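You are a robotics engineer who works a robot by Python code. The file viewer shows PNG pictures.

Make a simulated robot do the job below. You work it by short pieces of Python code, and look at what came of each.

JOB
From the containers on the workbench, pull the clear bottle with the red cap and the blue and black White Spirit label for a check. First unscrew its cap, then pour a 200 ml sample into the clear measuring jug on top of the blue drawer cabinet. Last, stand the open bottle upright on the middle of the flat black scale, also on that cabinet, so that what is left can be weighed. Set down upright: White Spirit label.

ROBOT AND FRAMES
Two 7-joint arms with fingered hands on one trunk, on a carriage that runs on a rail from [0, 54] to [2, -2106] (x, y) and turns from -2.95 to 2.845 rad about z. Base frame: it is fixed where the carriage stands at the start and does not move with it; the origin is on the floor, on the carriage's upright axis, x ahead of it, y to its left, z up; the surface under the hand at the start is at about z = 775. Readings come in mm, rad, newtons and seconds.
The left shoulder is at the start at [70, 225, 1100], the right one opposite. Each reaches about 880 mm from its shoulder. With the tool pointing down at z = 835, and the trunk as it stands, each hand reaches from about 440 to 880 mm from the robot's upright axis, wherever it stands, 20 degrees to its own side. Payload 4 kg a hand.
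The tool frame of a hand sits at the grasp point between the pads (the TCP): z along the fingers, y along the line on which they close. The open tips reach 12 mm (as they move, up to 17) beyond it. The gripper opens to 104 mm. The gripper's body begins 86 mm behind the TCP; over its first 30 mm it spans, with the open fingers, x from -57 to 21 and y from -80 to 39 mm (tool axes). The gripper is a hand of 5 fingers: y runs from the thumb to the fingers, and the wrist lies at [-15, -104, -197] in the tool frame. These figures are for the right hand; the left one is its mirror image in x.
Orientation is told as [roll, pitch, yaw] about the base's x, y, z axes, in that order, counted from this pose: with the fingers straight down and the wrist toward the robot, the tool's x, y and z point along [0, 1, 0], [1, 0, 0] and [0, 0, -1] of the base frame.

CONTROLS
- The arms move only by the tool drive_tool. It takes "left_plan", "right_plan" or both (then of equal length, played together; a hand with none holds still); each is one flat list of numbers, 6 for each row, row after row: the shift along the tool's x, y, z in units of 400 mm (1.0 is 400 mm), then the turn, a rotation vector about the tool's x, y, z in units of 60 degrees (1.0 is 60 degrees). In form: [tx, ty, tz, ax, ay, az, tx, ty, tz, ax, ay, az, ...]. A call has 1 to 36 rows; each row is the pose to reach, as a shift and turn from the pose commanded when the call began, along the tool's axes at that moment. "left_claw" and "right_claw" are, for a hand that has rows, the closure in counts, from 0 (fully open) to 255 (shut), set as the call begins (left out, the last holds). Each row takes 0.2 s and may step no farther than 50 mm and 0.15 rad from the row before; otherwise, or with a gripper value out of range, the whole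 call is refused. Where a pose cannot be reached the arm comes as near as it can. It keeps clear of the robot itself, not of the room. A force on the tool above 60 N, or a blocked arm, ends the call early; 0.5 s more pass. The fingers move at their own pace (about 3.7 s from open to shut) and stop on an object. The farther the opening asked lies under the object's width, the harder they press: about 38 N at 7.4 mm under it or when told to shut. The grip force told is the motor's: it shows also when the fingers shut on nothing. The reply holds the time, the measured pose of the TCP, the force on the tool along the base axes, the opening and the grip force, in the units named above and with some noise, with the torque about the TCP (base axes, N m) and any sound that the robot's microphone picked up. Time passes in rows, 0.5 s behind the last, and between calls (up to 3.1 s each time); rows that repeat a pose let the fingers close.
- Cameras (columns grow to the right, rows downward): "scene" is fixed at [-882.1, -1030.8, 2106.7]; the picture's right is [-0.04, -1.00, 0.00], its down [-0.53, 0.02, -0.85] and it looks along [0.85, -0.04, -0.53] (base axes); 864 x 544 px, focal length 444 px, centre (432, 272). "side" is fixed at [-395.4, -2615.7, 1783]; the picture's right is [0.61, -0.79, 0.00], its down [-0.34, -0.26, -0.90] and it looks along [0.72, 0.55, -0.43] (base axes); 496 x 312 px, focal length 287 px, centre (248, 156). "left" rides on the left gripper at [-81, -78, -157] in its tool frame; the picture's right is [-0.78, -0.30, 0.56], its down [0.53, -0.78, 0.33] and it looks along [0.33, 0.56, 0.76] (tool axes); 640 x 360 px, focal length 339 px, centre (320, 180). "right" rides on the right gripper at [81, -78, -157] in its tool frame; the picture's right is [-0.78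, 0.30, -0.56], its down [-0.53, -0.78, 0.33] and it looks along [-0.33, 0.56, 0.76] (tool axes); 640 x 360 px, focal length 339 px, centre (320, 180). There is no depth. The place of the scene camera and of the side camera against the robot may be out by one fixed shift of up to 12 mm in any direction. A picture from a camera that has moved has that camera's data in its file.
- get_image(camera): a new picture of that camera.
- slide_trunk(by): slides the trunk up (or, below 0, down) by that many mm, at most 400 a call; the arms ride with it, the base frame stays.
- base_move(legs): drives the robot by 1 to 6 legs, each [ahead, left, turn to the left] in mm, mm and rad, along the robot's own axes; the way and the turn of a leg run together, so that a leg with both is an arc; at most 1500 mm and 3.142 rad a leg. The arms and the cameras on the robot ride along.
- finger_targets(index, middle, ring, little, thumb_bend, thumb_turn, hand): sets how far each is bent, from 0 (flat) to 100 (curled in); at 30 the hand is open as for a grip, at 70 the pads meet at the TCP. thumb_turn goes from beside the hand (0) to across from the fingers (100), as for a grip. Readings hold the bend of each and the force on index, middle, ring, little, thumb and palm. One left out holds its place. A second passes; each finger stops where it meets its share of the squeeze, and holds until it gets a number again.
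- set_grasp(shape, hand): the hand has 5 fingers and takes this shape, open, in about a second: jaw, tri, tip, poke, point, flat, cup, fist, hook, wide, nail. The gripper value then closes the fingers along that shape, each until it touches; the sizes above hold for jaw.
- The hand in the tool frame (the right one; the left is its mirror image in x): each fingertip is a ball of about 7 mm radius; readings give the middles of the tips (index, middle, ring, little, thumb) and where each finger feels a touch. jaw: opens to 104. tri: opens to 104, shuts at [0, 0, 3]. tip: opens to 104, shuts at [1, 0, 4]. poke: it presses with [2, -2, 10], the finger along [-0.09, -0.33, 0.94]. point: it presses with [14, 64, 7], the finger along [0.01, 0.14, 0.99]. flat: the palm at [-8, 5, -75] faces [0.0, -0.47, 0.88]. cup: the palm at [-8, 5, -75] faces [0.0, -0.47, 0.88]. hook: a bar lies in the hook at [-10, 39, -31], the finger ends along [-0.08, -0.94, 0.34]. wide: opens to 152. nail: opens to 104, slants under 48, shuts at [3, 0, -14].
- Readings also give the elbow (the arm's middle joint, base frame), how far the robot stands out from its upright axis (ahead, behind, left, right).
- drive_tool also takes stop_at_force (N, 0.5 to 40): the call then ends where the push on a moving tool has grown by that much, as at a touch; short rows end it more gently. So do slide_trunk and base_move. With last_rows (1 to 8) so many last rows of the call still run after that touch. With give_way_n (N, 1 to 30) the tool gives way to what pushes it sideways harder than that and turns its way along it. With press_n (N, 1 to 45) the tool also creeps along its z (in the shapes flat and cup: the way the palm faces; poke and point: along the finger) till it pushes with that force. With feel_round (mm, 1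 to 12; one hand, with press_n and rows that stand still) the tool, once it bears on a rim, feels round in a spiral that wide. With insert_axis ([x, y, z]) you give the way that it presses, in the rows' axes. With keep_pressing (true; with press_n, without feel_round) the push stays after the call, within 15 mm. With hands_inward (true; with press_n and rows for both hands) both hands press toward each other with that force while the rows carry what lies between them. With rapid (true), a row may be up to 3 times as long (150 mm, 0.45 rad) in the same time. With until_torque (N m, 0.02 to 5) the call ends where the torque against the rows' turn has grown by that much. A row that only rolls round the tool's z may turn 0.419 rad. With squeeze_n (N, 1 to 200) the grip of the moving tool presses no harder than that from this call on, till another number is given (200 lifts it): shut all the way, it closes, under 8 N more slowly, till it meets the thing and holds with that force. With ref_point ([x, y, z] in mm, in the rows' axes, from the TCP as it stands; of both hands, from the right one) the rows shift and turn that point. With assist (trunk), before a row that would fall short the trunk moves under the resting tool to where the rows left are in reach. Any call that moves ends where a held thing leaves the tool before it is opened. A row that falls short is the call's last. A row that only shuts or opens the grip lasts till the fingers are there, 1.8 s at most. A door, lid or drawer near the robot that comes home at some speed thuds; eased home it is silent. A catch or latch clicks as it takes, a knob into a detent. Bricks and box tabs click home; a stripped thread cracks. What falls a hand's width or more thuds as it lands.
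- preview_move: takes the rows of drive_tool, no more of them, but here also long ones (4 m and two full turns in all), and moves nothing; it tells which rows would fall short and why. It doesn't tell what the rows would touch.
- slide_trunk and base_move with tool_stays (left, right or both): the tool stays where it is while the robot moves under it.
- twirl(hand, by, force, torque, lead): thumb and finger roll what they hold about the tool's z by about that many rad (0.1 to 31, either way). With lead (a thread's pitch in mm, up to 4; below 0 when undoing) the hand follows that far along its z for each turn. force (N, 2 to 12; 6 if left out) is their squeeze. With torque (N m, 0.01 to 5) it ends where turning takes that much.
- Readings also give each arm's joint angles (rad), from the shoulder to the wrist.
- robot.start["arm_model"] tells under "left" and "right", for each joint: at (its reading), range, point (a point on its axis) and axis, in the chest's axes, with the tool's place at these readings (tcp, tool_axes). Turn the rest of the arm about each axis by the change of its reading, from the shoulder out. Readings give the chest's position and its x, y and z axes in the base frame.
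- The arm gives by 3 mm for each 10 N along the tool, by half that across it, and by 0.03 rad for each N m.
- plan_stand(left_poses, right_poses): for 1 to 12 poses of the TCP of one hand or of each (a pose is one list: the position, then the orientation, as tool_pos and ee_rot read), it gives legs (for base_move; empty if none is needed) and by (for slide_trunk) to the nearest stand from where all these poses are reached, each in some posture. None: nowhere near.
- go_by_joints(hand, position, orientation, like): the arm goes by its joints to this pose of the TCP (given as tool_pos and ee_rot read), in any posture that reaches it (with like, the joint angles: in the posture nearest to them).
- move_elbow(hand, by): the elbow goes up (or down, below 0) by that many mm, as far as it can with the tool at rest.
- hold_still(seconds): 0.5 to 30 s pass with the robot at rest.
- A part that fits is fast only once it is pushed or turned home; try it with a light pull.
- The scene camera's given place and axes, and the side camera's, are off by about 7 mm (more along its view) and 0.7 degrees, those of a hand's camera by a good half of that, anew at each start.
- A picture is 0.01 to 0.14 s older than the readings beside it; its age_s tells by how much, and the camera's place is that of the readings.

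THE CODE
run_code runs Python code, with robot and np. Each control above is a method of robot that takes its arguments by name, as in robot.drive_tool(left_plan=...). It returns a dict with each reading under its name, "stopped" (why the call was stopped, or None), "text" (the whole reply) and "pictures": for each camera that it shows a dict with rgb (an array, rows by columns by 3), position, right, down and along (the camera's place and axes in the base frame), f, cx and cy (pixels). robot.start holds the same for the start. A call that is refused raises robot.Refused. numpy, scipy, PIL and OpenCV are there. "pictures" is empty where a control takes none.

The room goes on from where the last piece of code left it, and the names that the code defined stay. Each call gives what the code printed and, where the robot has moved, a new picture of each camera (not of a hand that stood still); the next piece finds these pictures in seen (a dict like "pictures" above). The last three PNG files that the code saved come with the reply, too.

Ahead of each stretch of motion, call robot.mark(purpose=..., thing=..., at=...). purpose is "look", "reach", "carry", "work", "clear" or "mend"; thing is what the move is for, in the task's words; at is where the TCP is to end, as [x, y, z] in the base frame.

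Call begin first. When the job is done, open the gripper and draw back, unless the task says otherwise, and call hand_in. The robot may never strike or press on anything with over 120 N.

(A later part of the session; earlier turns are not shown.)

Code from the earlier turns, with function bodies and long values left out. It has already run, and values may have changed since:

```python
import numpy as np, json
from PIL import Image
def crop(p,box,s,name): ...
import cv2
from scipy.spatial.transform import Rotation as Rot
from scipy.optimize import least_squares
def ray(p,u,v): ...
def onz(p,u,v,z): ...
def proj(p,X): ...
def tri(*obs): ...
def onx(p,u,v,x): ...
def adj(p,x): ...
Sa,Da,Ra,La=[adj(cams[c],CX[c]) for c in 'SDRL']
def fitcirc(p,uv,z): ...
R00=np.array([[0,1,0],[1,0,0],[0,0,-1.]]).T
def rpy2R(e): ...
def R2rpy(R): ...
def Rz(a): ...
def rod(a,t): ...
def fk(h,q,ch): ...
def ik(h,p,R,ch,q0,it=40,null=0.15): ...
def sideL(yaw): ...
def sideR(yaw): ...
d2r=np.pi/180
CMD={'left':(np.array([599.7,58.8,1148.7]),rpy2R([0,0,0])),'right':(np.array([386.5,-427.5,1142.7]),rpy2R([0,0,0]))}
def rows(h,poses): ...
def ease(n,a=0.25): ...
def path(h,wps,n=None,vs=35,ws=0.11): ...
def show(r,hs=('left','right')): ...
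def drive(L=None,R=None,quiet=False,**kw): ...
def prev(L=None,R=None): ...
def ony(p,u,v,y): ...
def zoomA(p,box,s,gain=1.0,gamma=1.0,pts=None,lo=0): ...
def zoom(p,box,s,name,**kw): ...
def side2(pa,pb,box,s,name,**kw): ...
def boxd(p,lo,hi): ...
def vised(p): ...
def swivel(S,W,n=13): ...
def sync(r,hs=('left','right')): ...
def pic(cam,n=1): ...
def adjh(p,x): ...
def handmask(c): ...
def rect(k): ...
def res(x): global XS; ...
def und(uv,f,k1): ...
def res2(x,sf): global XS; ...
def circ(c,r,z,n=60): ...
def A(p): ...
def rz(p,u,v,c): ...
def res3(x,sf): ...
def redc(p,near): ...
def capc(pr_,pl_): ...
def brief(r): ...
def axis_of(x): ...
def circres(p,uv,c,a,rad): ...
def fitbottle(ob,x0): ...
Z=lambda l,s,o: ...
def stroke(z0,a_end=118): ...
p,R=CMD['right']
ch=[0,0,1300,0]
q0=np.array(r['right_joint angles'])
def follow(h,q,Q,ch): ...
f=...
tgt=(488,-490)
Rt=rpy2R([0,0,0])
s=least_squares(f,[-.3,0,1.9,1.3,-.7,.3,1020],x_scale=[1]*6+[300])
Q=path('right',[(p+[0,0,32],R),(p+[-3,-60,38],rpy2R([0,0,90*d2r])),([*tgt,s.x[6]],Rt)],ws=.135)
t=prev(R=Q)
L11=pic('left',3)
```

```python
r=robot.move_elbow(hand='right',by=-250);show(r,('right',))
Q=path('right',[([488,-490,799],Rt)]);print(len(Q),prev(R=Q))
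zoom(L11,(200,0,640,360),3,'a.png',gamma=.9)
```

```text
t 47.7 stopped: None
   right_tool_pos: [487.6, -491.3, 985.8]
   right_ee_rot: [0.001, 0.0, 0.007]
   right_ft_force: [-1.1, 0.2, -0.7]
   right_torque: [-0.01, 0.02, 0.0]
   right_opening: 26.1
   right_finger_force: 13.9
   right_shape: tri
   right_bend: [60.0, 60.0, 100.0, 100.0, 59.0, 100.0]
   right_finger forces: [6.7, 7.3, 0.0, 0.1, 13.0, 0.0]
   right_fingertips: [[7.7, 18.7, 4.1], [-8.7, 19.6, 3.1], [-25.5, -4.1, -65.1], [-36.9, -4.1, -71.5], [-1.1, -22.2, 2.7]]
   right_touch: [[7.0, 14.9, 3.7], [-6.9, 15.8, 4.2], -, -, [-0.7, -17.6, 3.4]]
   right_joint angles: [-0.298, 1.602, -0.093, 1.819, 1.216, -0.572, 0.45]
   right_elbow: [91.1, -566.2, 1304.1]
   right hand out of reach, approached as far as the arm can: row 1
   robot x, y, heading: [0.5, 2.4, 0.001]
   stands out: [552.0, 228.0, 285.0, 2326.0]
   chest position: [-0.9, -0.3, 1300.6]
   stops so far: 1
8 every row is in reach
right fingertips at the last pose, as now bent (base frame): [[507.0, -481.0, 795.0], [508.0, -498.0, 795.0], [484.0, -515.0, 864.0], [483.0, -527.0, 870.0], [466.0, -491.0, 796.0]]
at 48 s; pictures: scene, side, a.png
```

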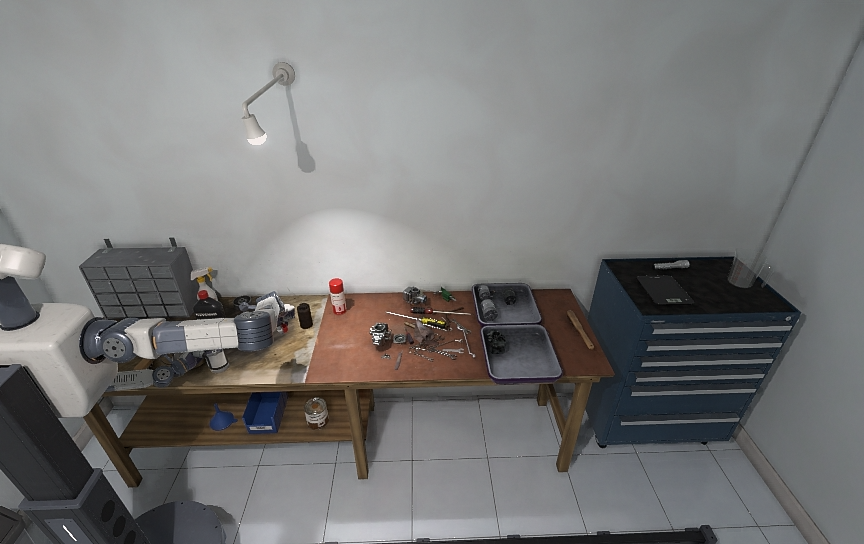

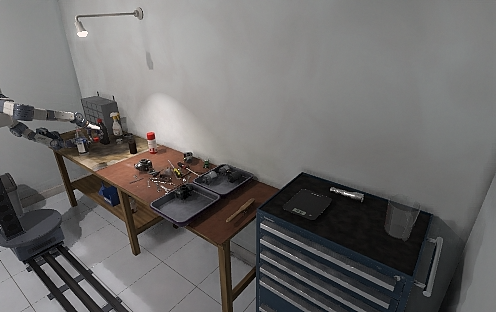

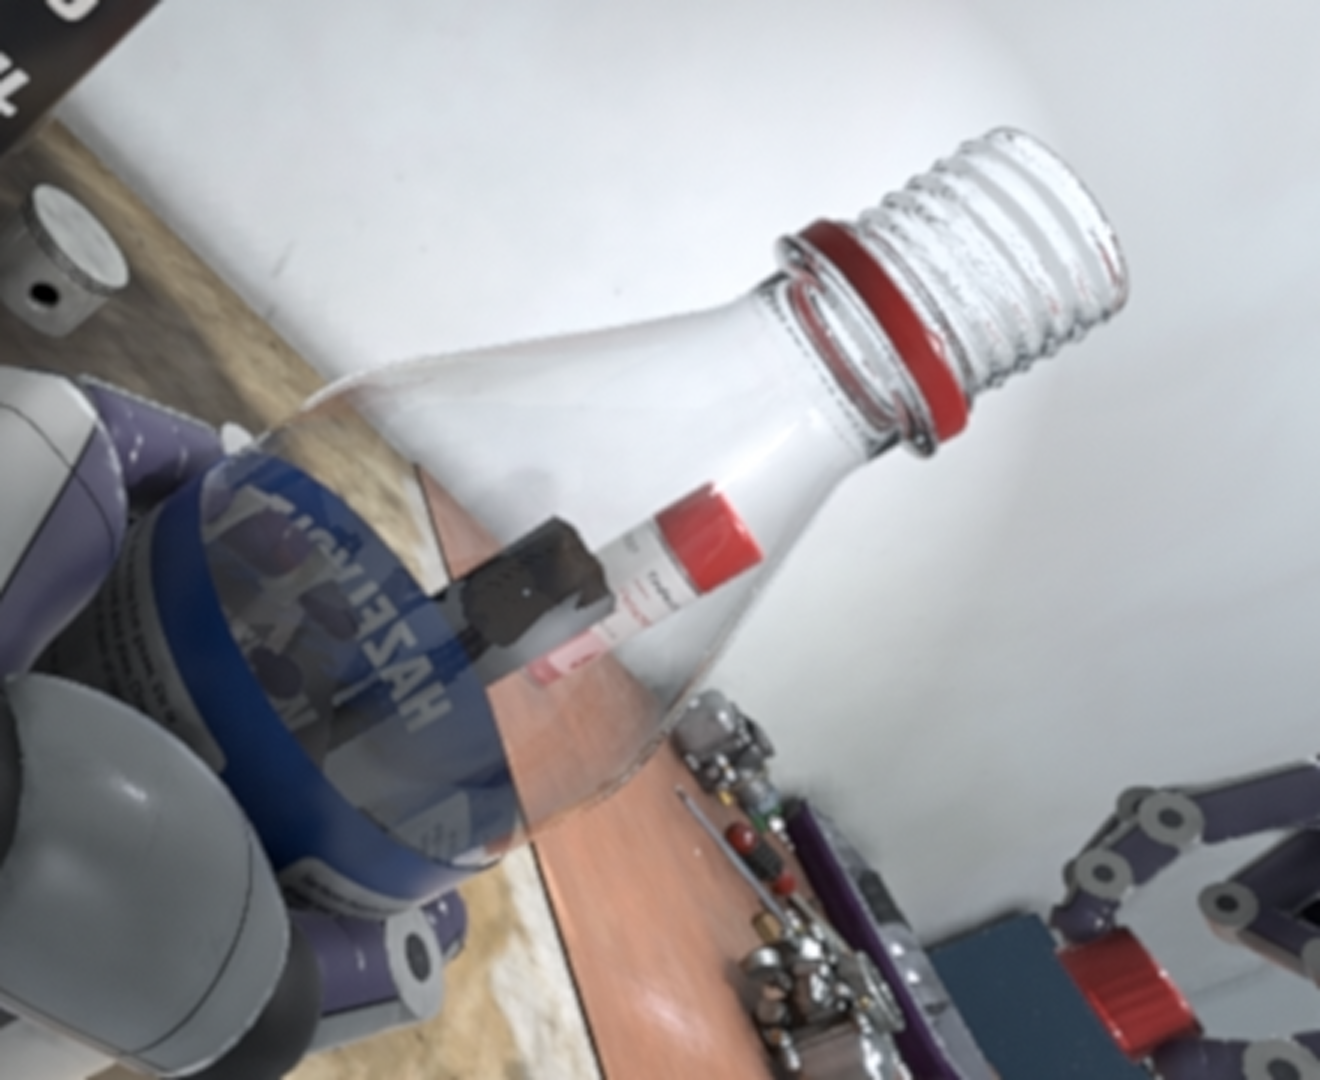

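```python
r=drive(R=path('right',[([488,-490,799],Rt)]),quiet=True);brief(r);print(r['right_joint angles'],r['right_elbow'])
if not r['stopped']:
    r=drive(R=[([488,-490,z],Rt) for z in(795,792,789.5,787,784.5,782)],stop_at_force=2,quiet=True);brief(r)
```

```text
t 49.8 stop None
  left [499.0, -221.4, 892.0] [-1.58, -0.006, 0.243] F [-0.7, 0.9, -0.1] T [-0.07, 0.02, 0.0] op 45.1 [19.4, 0.6, 4.3, 9.2, 32.5, 0.0] [[-7.4, 34.4, -22.1], [10.7, 23.8, -3.6], [26.7, 26.8, -4.5], [47.5, 31.5, -40.7], [0.3, -33.6, -23.3]]
  right [488.6, -490.3, 799.5] [0.0, -0.002, 0.006] F [0.0, -0.2, 0.2] T [-0.02, 0.03, -0.04] op 26.1 [7.4, 7.1, 0.0, 0.0, 13.7, 0.0] [[6.0, 15.2, 4.0], [-5.7, 16.3, 4.5], None, None, [-0.4, -17.0, 4.0]]
[-0.002, 1.03, -0.354, 1.454, 0.949, -0.562, 0.134] [86.9, -511.8, 1119.5]
t 51.3 stop stopped in row 5 (right hand): the force on the tool changed by as much as was asked; the commanded pose now lies on the row's line, as far along as the tool got
  left [498.8, -221.3, 892.1] [-1.58, -0.004, 0.243] F [-0.9, -0.3, 0.1] T [-0.06, -0.04, 0.03] op 45.7 [18.5, 0.5, 4.3, 9.4, 31.9, 0.0] [[-7.8, 34.4, -22.7], [10.4, 25.3, -4.0], [27.5, 25.5, -4.2], [47.1, 31.9, -42.2], [-0.1, -34.6, -23.8]]
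  right [488.9, -490.2, 788.3] [0.0, -0.002, 0.006] F [-0.5, -0.4, 0.0] T [0.01, 0.02, 0.03] op 27.6 [8.4, 7.1, 0.1, 0.1, 13.8, 0.1] [[6.1, 14.4, 3.7], [-5.5, 16.4, 3.4], None, None, [0.0, -16.5, 2.7]]
  ! stopped in row 5 (right hand): the force on the tool changed by as much as was asked; the commanded pose now lies on the row's line, as far along as the tool got
at 51 s; pictures: scene, right, side
```

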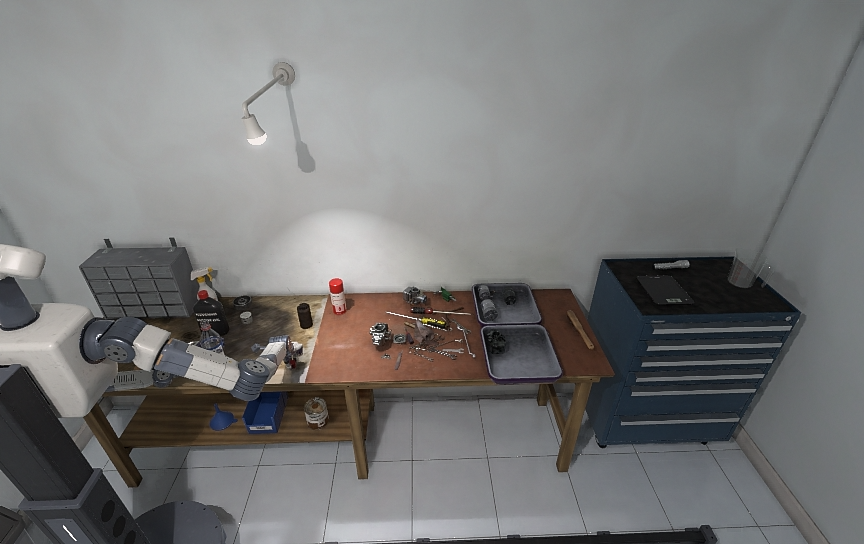

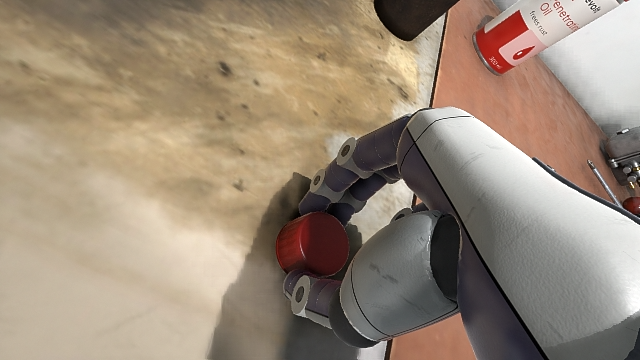

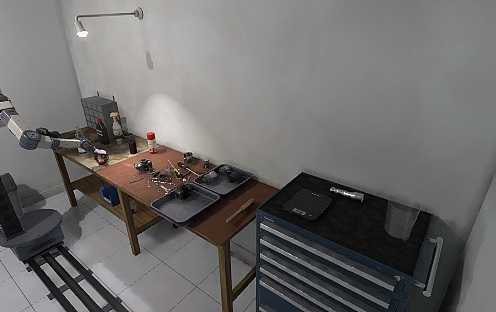

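```python
def lookR(yaw,pitch,roll):
    return Rot.from_euler('ZYX',[yaw,pitch,-roll],degrees=True).as_matrix()@Rot.from_euler('y',-53,degrees=True).as_matrix()@R00
WR=np.array([-15,-104,-197.])
Rc=lookR(8,12,15);pc=np.array([400,-170,1150.])-Rc@WR;print(pc)
robot.mark(purpose='clear',thing='red cap',at=[float(v) for v in pc])
r=drive(R=[CMD['right']],right_claw=135,quiet=True);brief(r)
CMD['left']=(np.array([498.3,-221.4,891.7]),rpy2R([-1.576,-.004,.241]))
pl,Rl=CMD['left']
Lq=path('left',[(pl+[0,0,70],Rl),([600,170,1170],sideL(-35*d2r))],n=22)
Rq=path('right',[(CMD['right'][0]+[0,0,60],Rt),(pc,Rc)],n=22)
t=prev(Lq,Rq);print(t)
print([round(float(np.linalg.norm((a[0]-a[1][:,2]*28)[:2]-(b[0]+b[1]@[81,-78,-157])[:2]))) for a,b in zip(Lq,Rq)])
if t.startswith('every') and r['right_opening']>42:
    robot.mark(purpose='carry',thing='open White Spirit bottle',at=[600.,170.,1170.])
    r=drive(Lq,Rq)
```

```text
[ 604.424 -135.917 1066.938]
t 52.9 stop None
  left [498.9, -221.3, 892.0] [-1.58, -0.004, 0.243] F [-0.46, -0.29, -0.16] T [-0.08, -0.01, 0.01] op 45.7 [19.1, 0.4, 3.8, 8.7, 31.5, 0.1] [[-8.0, 34.3, -20.7], [9.5, 25.1, -3.7], [28.4, 26.1, -5.5], [46.2, 32.5, -42.0], [0.0, -32.7, -23.8]]
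  right [488.9, -490.3, 788.2] [0.0, -0.002, 0.006] F [-0.07, 0.03, 0.11] T [0.0, 0.0, -0.02] op 49.4 [0.1, 0.0, 0.1, 0.0, 0.0, 0.1] None
every row is in reach
left fingertips at the last pose, as now bent (base frame): [[617.0, 192.0, 1174.0], [616.0, 191.0, 1158.0], [615.0, 194.0, 1140.0], [610.0, 210.0, 1126.0], [583.0, 145.0, 1168.0]]
right fingertips at the last pose, as now bent (base frame): [[628.0, -119.0, 1081.0], [632.0, -134.0, 1086.0], [567.0, -158.0, 1111.0], [563.0, -169.0, 1118.0], [583.0, -147.0, 1044.0]]
[230, 230, 230, 230, 230, 232, 235, 238, 242, 246, 251, 256, 262, 267, 273, 279, 285, 290, 294, 297, 299, 299]
t 57.8 stopped: None
   left_tool_pos: [598.1, 171.0, 1167.6]
   left_ee_rot: [-1.574, -0.001, 0.964]
   left_ft_force: [0.3, 0.8, -4.1]
   left_torque: [-0.07, -0.11, -0.03]
   left_opening: 45.9
   left_finger_force: 30.0
   left_shape: jaw
   left_bend: [54.0, 57.0, 55.0, 49.0, 50.0, 100.0]
   left_finger forces: [18.8, 2.3, 5.6, 9.1, 32.5, 0.1]
   left_fingertips: [[-5.9, 28.2, 2.5], [11.0, 25.3, 2.1], [26.9, 27.7, -1.7], [42.7, 38.5, -12.5], [-0.2, -29.8, 2.0]]
   left_touch: [[-8.2, 34.0, -22.5], [11.0, 24.5, -3.3], [26.8, 25.7, -5.5], [47.4, 32.1, -42.0], [-0.3, -33.8, -24.0]]
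   left_joint angles: [0.267, 0.576, -0.517, 2.18, 2.649, 0.934, -0.576]
   left_elbow: [166.3, 404.8, 1023.3]
   right_tool_pos: [604.6, -137.3, 1066.7]
   right_ee_rot: [-0.329, -0.679, 0.405]
   right_ft_force: [-0.8, -0.3, -0.5]
   right_torque: [-0.01, 0.02, 0.03]
   right_opening: 49.4
   right_finger_force: 0.0
   right_shape: tri
   right_bend: [51.0, 51.0, 95.0, 96.0, 51.0, 100.0]
   right_finger forces: [0.0, 0.1, 0.1, 0.0, 0.0, 0.1]
   right_fingertips: [[9.6, 31.5, 4.1], [-7.9, 31.8, 4.4], [-24.8, -6.9, -55.4], [-35.3, -8.0, -62.6], [0.7, -33.6, 3.1]]
   right_joint angles: [0.316, 0.443, -0.524, 2.091, -0.171, -0.935, 0.429]
   right_elbow: [184.5, -364.7, 1009.0]
   left joints allow a turn about the tool's z of: [5.411, -0.175]
   right joints allow a turn about the tool's z of: [0.873, -4.887]
   robot x, y, heading: [0.5, 2.4, 0.001]
   stands out: [645.0, 228.0, 478.0, 2326.0]
   chest position: [0.6, -0.4, 1301.1]
   stops so far: 1
at 58 s; pictures: scene, right, left, side
```

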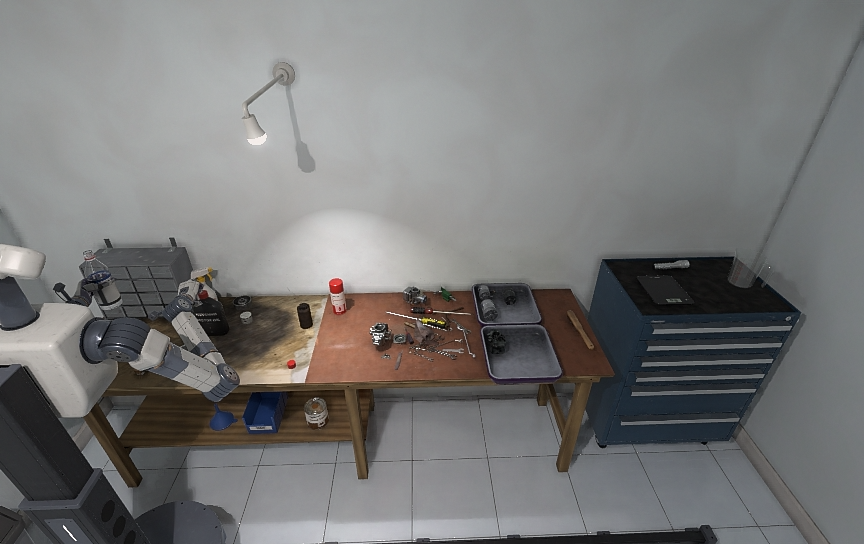

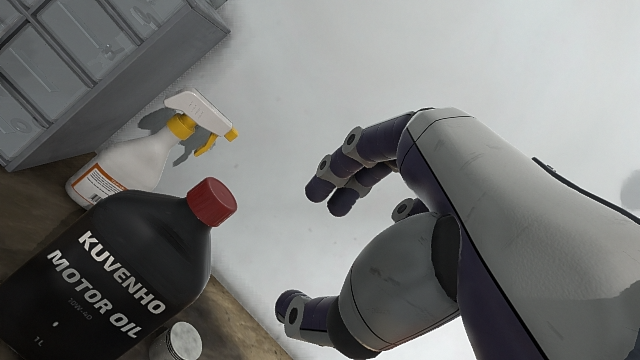

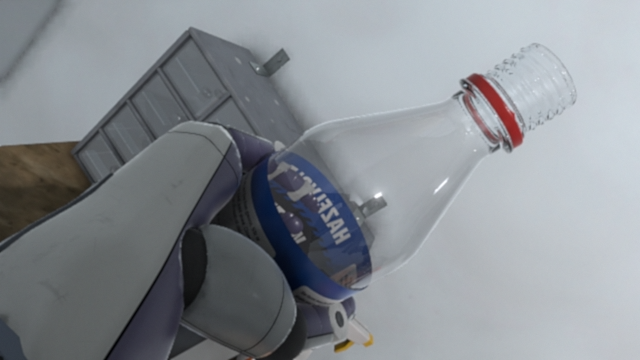

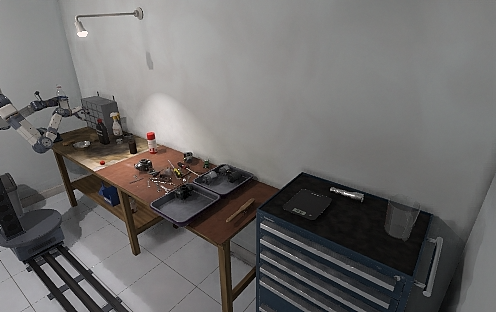

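```python
robot.mark(purpose='carry',thing='open White Spirit bottle to the measuring jug',at=[600.,-1930.,1170.])
r=robot.base_move(legs=[[1.5,-2100,0]]);show(r)
R12=pic('right',4);L12=pic('left',4);S12=pic('scene',4);D12=pic('side',4)
zoom(R12,(0,0,640,360),2.5,'a.png',gamma=.65)
```

```text
Traceback (most recent call last):
  File "code37", line 2, in <module>
    r=robot.base_move(legs=[[1.5,-2100,0]]);show(r)
Refused: -2100 is not a number from -1500 to 1500
at 58 s; pictures: none, as the robot has not moved
```

```python
r=robot.base_move(legs=[[0,-1050,0],[0,-1050,0]]);show(r)
R12=pic('right',4);L12=pic('left',4);S12=pic('scene',4);D12=pic('side',4)
zoom(R12,(0,0,640,360),2.5,'a.png',gamma=.65)
```

```text
t 68.1 stopped: None
   left_tool_pos: [597.8, -1926.4, 1167.9]
   left_ee_rot: [-1.573, -0.001, 0.975]
   left_ft_force: [0.5, -0.5, -3.6]
   left_torque: [-0.09, -0.1, 0.02]
   left_opening: 45.9
   left_finger_force: 30.3
   left_shape: jaw
   left_bend: [55.0, 57.0, 55.0, 49.0, 50.0, 100.0]
   left_finger forces: [18.6, 2.0, 4.8, 8.7, 31.7, 0.0]
   left_fingertips: [[-5.9, 28.2, 2.5], [11.0, 25.3, 2.1], [26.9, 27.7, -1.7], [41.9, 38.6, -12.5], [-0.2, -29.8, 2.0]]
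   left_touch: [[-7.7, 34.2, -21.9], [11.0, 24.2, -4.3], [26.3, 25.7, -5.2], [46.5, 31.3, -42.6], [0.5, -33.8, -24.0]]
   left_joint angles: [0.269, 0.574, -0.517, 2.18, 2.649, 0.934, -0.576]
   left_elbow: [161.2, -1696.8, 1026.1]
   right_tool_pos: [608.2, -2231.8, 1065.8]
   right_ee_rot: [-0.324, -0.679, 0.418]
   right_ft_force: [-0.3, -0.1, 0.4]
   right_torque: [0.01, 0.03, 0.02]
   right_opening: 49.4
   right_finger_force: 0.0
   right_shape: tri
   right_bend: [51.0, 51.0, 95.0, 96.0, 51.0, 100.0]
   right_finger forces: [0.1, 0.0, 0.0, 0.1, 0.1, 0.1]
   right_fingertips: [[9.6, 31.5, 4.1], [-7.9, 31.8, 4.4], [-24.8, -6.9, -55.4], [-35.3, -8.0, -62.6], [0.7, -33.6, 3.1]]
   right_joint angles: [0.316, 0.443, -0.524, 2.089, -0.169, -0.935, 0.429]
   right_elbow: [189.9, -2461.8, 1008.5]
   robot x, y, heading: [2.4, -2101.3, 0.012]
   stands out: [646.0, 228.0, 2378.0, 438.0]
   chest position: [2.8, -2104.0, 1300.7]
   stops so far: 1
at 68 s; pictures: scene, right, left, side, a.png
```

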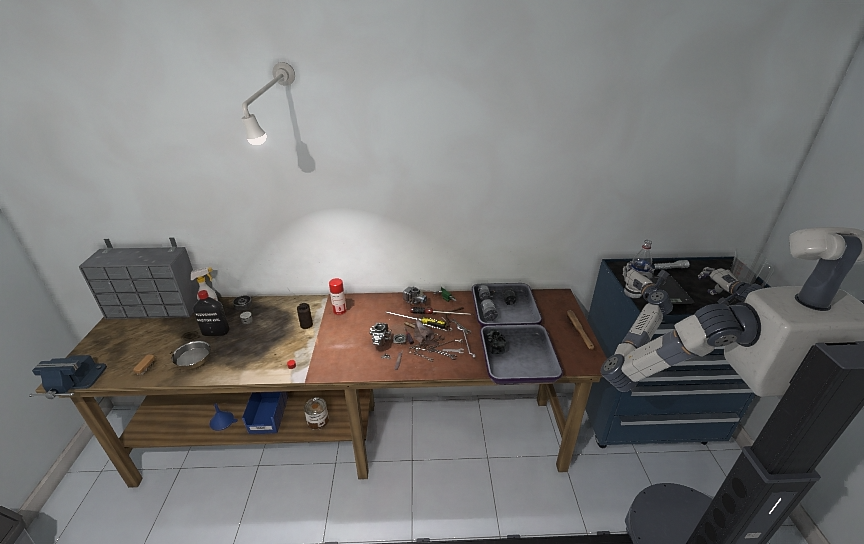

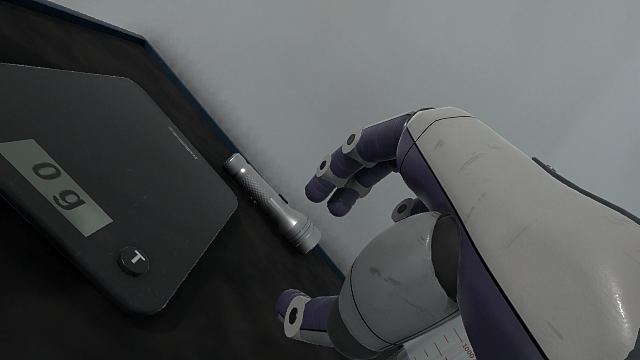

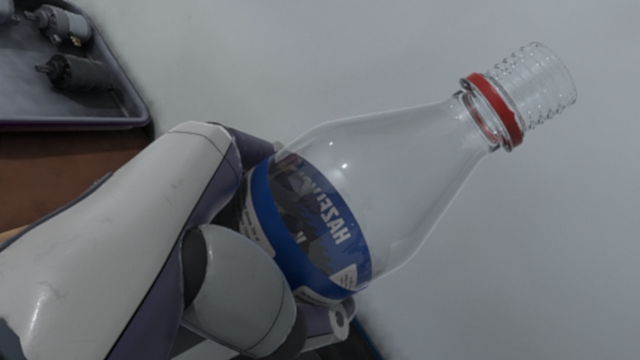

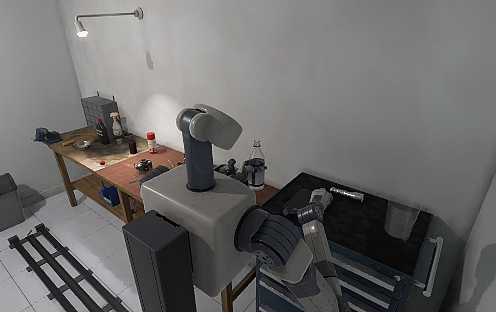

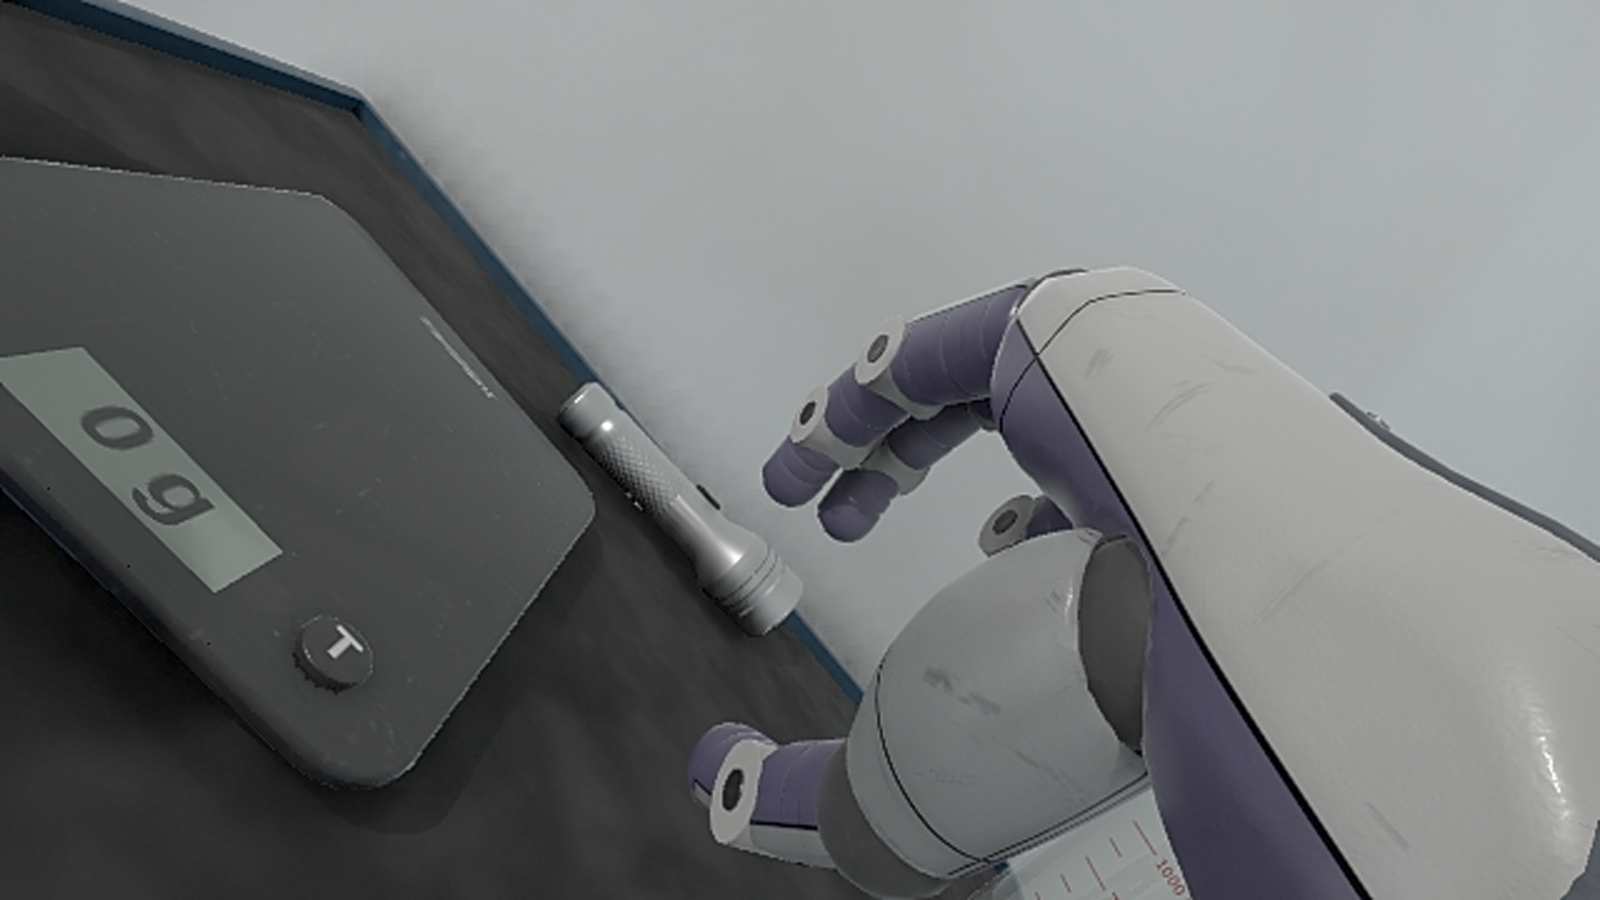

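```python
def isect(a,b,c,d):
    h=lambda p:np.r_[p,1.];x=np.cross(np.cross(h(a),h(b)),np.cross(h(c),h(d)));return x[:2]/x[2]
eL=((0,157),(300,192));eB=((345,212),(580,478));eR=((585,530),(415,762));eF=((20,500),(300,765))
cs={'BL':isect(*eL,*eB)/2.5,'BR':isect(*eB,*eR)/2.5,'FR':isect(*eR,*eF)/2.5}
sc={'BL':((590+232/5,230+233/5),(250+315/6,160+168/6)),'BR':((590+408/5,230+226/5),(250+500/6,160+228/6)),'FR':((590+525/5,230+366/5),(250+385/6,160+368/6)),'FL':((590+332/5,230+371/5),(250+188/6,160+290/6))}
for k in sc:print(k,tri((Sa,*sc[k][0]),(Da,*sc[k][1])),tri((Sa,*sc[k][0]),(Da,*sc[k][1]),(A(R12),*cs[k])) if k in cs else '',[onz(A(R12),*cs[k],z)[:2].round() for z in(965,972,980)] if k in cs else '')
print('cab BL',tri((Sa,602.6,259.2),(Da,302.7,172),(A(R12),362/2.5,92/2.5)))
print('jug',tri((Sa,740.5,281),(Da,250+885/6,160+415/6)),tri((Sa,751,255.5),(Da,250+928/6,160+257/6)))
J=np.array([770,-2515.]);MT=np.array([-127,0,-28.])
def pourR(fy,tilt):
    f=np.array([np.cos(fy*d2r),np.sin(fy*d2r),0]);return Rot.from_rotvec(f*tilt*d2r).as_matrix()@sideL((fy-37)*d2r)
qL=np.array(r['left_joint angles'])
for hd in(-.5,-.65,-.8):
  for fy in(-5,-20,-35):
    ch=[2,-2102,1300,hd];p0=np.array([2,-2102,0])+Rz(hd)@[600,170,1170];R0_=Rz(hd)@sideL(-35*d2r);sv=CMD['left'];CMD['left']=(p0,R0_)
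    W=[(np.r_[J,z]-pourR(fy,t)@MT,pourR(fy,t)) for t,z in((45,1190),(75,1150),(95,1140))]
    o=follow('left',qL,path('left',W),ch);CMD['left']=sv
    print(hd,fy,'maxerr',round(max(k[1] for k in o),1),'minmargin',round(min(k[3] for k in o),2),o[-1][0].round(2),o[-1][2][3].round(),o[-1][2][5].round())
```

```text
BL (array([  808.605, -2038.843,   974.053]), [1.1, 1.1]) (array([  808.515, -2038.79 ,   974.133]), [1.1, 1.1, 0.1]) [array([  833., -2030.]), array([  814., -2037.]), array([  793., -2044.])]
BR (array([  813.361, -2207.47 ,   975.316]), [1.9, 1.9]) (array([  813.776, -2208.542,   974.449]), [1.5, 2.7, 1.9]) [array([  837., -2213.]), array([  818., -2211.]), array([  796., -2208.])]
FR (array([  603.417, -2207.584,   966.134]), [0.6, 0.6]) (array([  601.692, -2209.376,   965.873]), [2.9, 1.5, 4.1]) [array([  599., -2212.]), array([  591., -2210.]), array([  582., -2208.])]
FL (array([  600.317, -2038.032,   966.476]), [1.9, 1.9])  
cab BL (array([  983.879, -1945.796,   965.105]), [1.2, 2.0, 2.0])
jug (array([  772.395, -2515.749,   961.665]), [1.5, 1.5]) (array([  777.025, -2515.511,  1095.746]), [1.2, 1.2])
-0.5 -5 maxerr 0.0 minmargin 0.21 [ 0.92 -0.08 -0.49  0.96  2.13  0.9  -1.98] [  400. -2104.  1109.] [  585. -2358.  1171.]
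-0.5 -20 maxerr 0.0 minmargin 0.2 [ 0.97  0.04 -0.54  0.92  2.37  0.59 -2.04] [  428. -2073.  1122.] [  632. -2316.  1171.]
-0.5 -35 maxerr 0.0 minmargin 0.2 [ 1.21  0.19 -1.08  0.67  2.49  0.28 -1.55] [  474. -2049.  1191.] [  688. -2287.  1171.]
-0.65 -5 maxerr 0.0 minmargin 0.2 [ 0.8   0.06 -0.35  1.19  2.16  0.93 -2.11] [  407. -2109.  1076.] [  585. -2358.  1171.]
-0.65 -20 maxerr 0.0 minmargin 0.2 [ 0.87  0.27 -0.52  1.15  2.5   0.69 -2.1 ] [  453. -2060.  1100.] [  632. -2316.  1171.]
-0.65 -35 maxerr 0.0 minmargin 0.19 [ 1.21  0.52 -1.25  0.96  2.67  0.45 -1.5 ] [  515. -2019.  1199.] [  688. -2287.  1171.]
-0.8 -5 maxerr 0.0 minmargin 0.2 [ 0.68  0.2  -0.21  1.37  2.21  0.97 -2.2 ] [  414. -2114.  1053.] [  585. -2358.  1171.]
-0.8 -20 maxerr 0.0 minmargin 0.19 [ 0.76  0.5  -0.47  1.33  2.58  0.79 -2.08] [  477. -2046.  1092.] [  632. -2316.  1171.]
-0.8 -35 maxerr 0.0 minmargin 0.14 [ 1.18  0.79 -1.28  1.17  2.72  0.55 -1.46] [  540. -2005.  1208.] [  688. -2287.  1171.]
at 68 s; pictures: none, as the robot has not moved
```

```python
robot.mark(purpose='carry',thing='open White Spirit bottle to the measuring jug',at=[602.,-2270.,1170.])
r=robot.base_move(legs=[[0,0,-0.56]]);show(r)
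R13=pic('right',6);L13=pic('left',4)
zoom(R13,(0,0,640,360),2.5,'a.png',gamma=.65)
zoom(L13,(0,0,640,360),2.5,'b.png',gamma=.65)
```

```text
t 70.2 stopped: None
   left_tool_pos: [601.1, -2271.5, 1166.8]
   left_ee_rot: [-1.572, 0.0, 0.409]
   left_ft_force: [0.5, 0.1, -3.9]
   left_torque: [-0.1, -0.02, -0.02]
   left_opening: 45.9
   left_finger_force: 29.6
   left_shape: jaw
   left_bend: [55.0, 56.0, 55.0, 49.0, 50.0, 100.0]
   left_finger forces: [18.7, 1.2, 4.4, 9.0, 31.5, 0.0]
   left_fingertips: [[-5.9, 28.2, 2.5], [9.8, 25.4, 3.2], [26.9, 27.7, -1.7], [41.9, 38.6, -12.5], [-0.2, -29.8, 2.0]]
   left_touch: [[-8.0, 33.6, -21.9], [10.2, 23.7, -4.4], [26.8, 26.0, -4.8], [45.8, 31.8, -41.8], [0.5, -33.9, -23.8]]
   left_joint angles: [0.269, 0.574, -0.517, 2.18, 2.649, 0.934, -0.576]
   left_elbow: [356.2, -1848.8, 1026.0]
   right_tool_pos: [444.4, -2535.0, 1065.9]
   right_ee_rot: [-0.329, -0.68, -0.15]
   right_ft_force: [0.0, -0.2, 0.5]
   right_torque: [0.01, 0.0, 0.0]
   right_opening: 49.4
   right_finger_force: 0.0
   right_shape: tri
   right_bend: [51.0, 51.0, 95.0, 96.0, 51.0, 100.0]
   right_finger forces: [0.0, 0.0, 0.0, 0.1, 0.1, 0.0]
   right_fingertips: [[9.6, 31.5, 4.1], [-7.9, 31.8, 4.4], [-24.8, -6.9, -55.4], [-35.3, -8.0, -62.6], [0.7, -33.6, 3.1]]
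   right_joint angles: [0.316, 0.443, -0.524, 2.089, -0.169, -0.935, 0.429]
   right_elbow: [-34.4, -2507.2, 1011.7]
   robot x, y, heading: [2.7, -2102.9, -0.556]
   stands out: [646.0, 1361.0, 2085.0, 436.0]
   chest position: [3.3, -2101.6, 1301.5]
   stops so far: 1
at 70 s; pictures: scene, right, left, side, a.png, b.png
```

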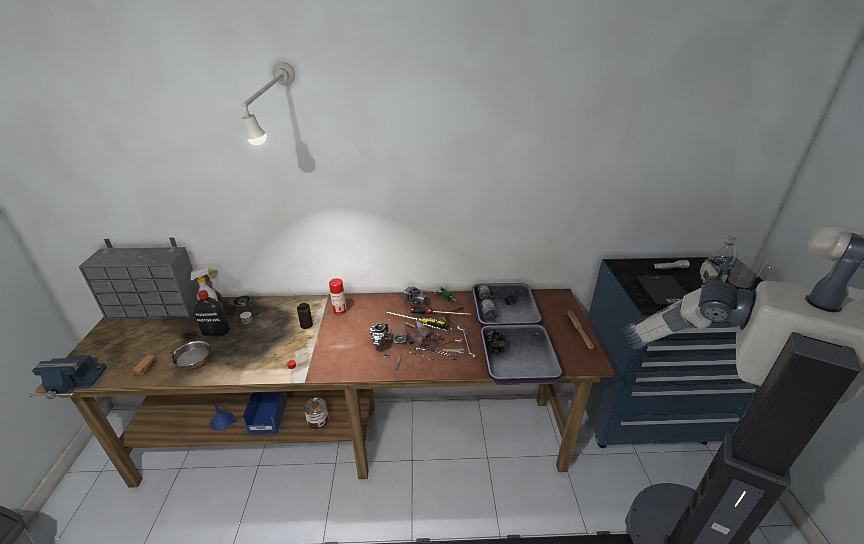

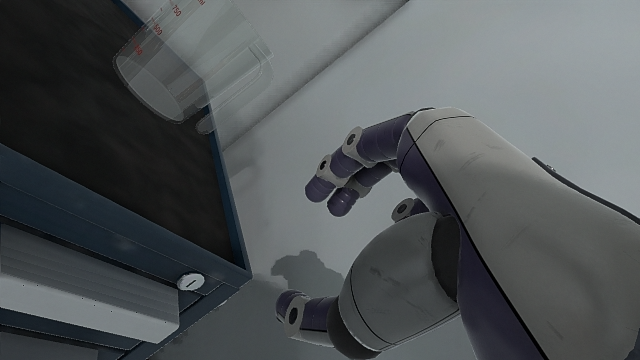

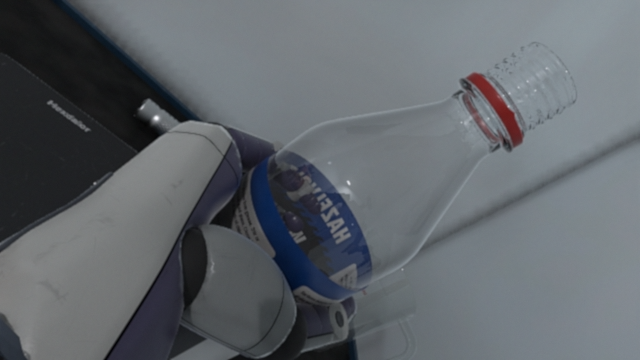

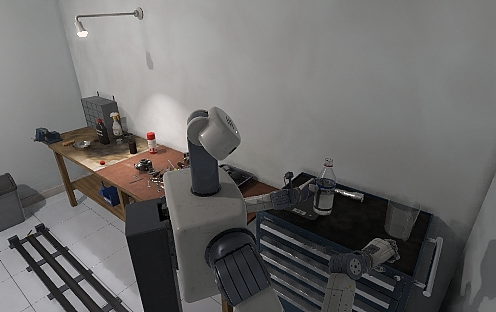

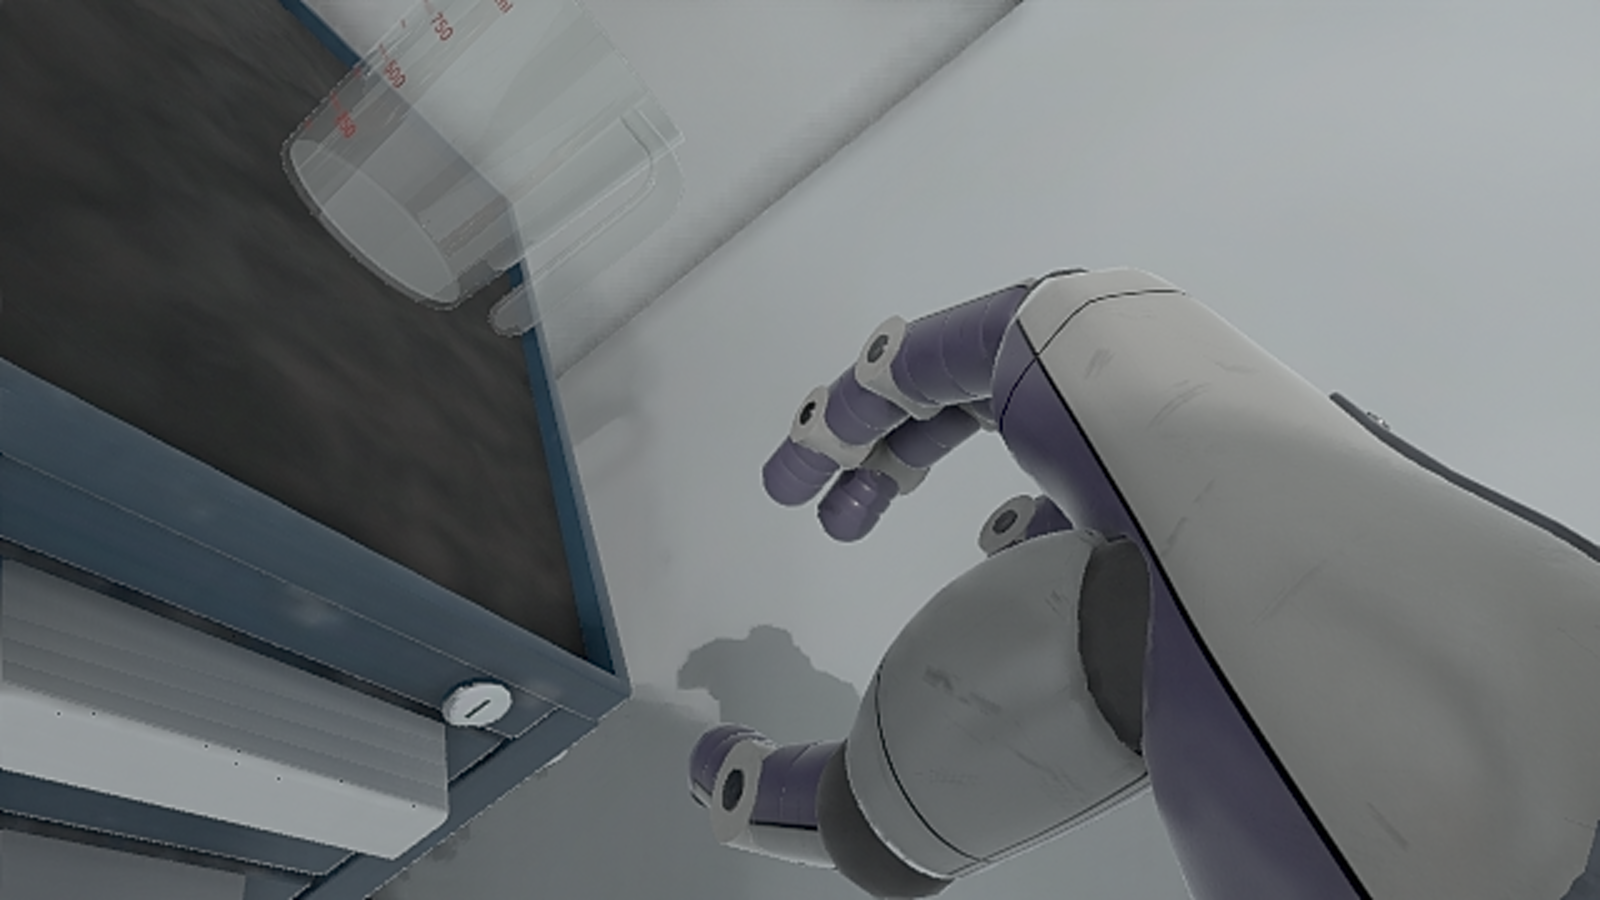

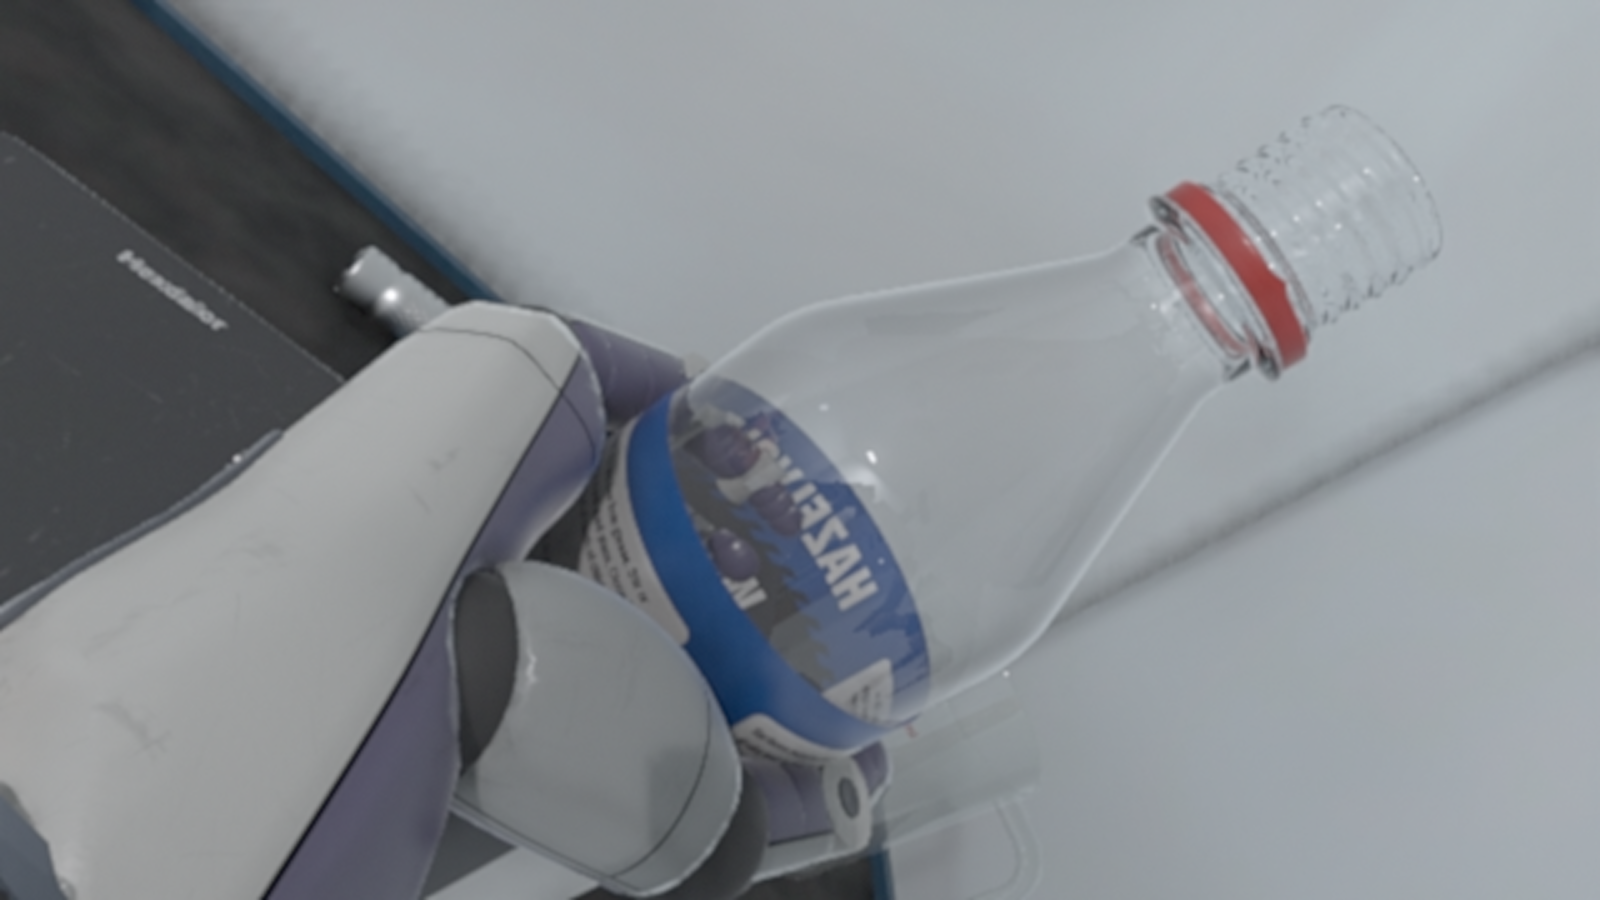

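```python
def virt(p,target,width_mm,size=(900,900),gamma=.7,stretch=True,pts=None,img=None):
    o=p['position'];a=np.array(target,float)-o;D=np.linalg.norm(a);a/=D;rt=np.cross(a,[0,0,1.]);rt/=np.linalg.norm(rt);dn=np.cross(a,rt)
    q=dict(position=o,along=a,right=rt,down=dn,f=size[0]*D/width_mm,cx=size[0]/2,cy=size[1]/2)
    u,v=np.meshgrid(np.arange(size[0])+.5,np.arange(size[1])+.5)
    X=o+a+((u-q['cx'])/q['f'])[...,None]*rt+((v-q['cy'])/q['f'])[...,None]*dn
    uv=(proj(p,X)-.5).astype(np.float32);im=cv2.remap((p['f32'] if img is None else img).astype(np.float32),uv[...,0],uv[...,1],cv2.INTER_CUBIC)
    if stretch:
        g=im[im.sum(2)>1];lo,hi=np.percentile(g,[.5,99.8]);im=(im-lo)/(hi-lo)*255
    im=(np.clip(im/255,0,1)**gamma*255).astype(np.uint8)
    if pts is not None:
        for uu,vv in proj(q,pts):cv2.circle(im,(int(uu),int(vv)),1,(0,255,0),-1)
    q['rgb']=im;return q
JM=np.vstack([circ(J,50,952),circ(J,60,1092)])
v1=virt(A(R13),[*J,1020],230,(800,800),gamma=1,pts=JM);v2=virt(A(L13),[*J,1040],230,(800,800),gamma=1,pts=JM)
Image.fromarray(np.hstack([v1['rgb'],v2['rgb']])).save('a.png')
v3=virt(Sa,[*J,1020],260,(800,800),gamma=1.3,pts=JM);v4=virt(Da,[*J,1020],260,(800,800),gamma=1.3,pts=JM)
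Image.fromarray(np.hstack([v3['rgb'],v4['rgb']])).save('b.png')
print('FR',tri((Sa,800.8,312.4),(Da,414.2,278.3),(A(R13),631/2.5,686/2.5)),'BR',tri((Sa,735,256.7),(Da,433.3,214.2),(A(R13),512/2.5,197/2.5)))
print('logo',tri((A(R12),457/2.5,358/2.5),(A(L13),171/2.5,291/2.5)),'torch end',tri((A(R12),578/2.5,400/2.5),(A(L13),355/2.5,268/2.5)))
```

```text
FR (array([  529.348, -2623.944,   964.143]), [4.8, 1.0, 4.8]) BR (array([  980.26 , -2621.008,   967.074]), [3.6, 1.4, 4.0])
logo (array([  790.056, -2124.021,   976.216]), [1.0, 1.0]) torch end (array([  890.394, -2165.811,   973.113]), [0.8, 0.8])
at 70 s; pictures: a.png, b.png
```

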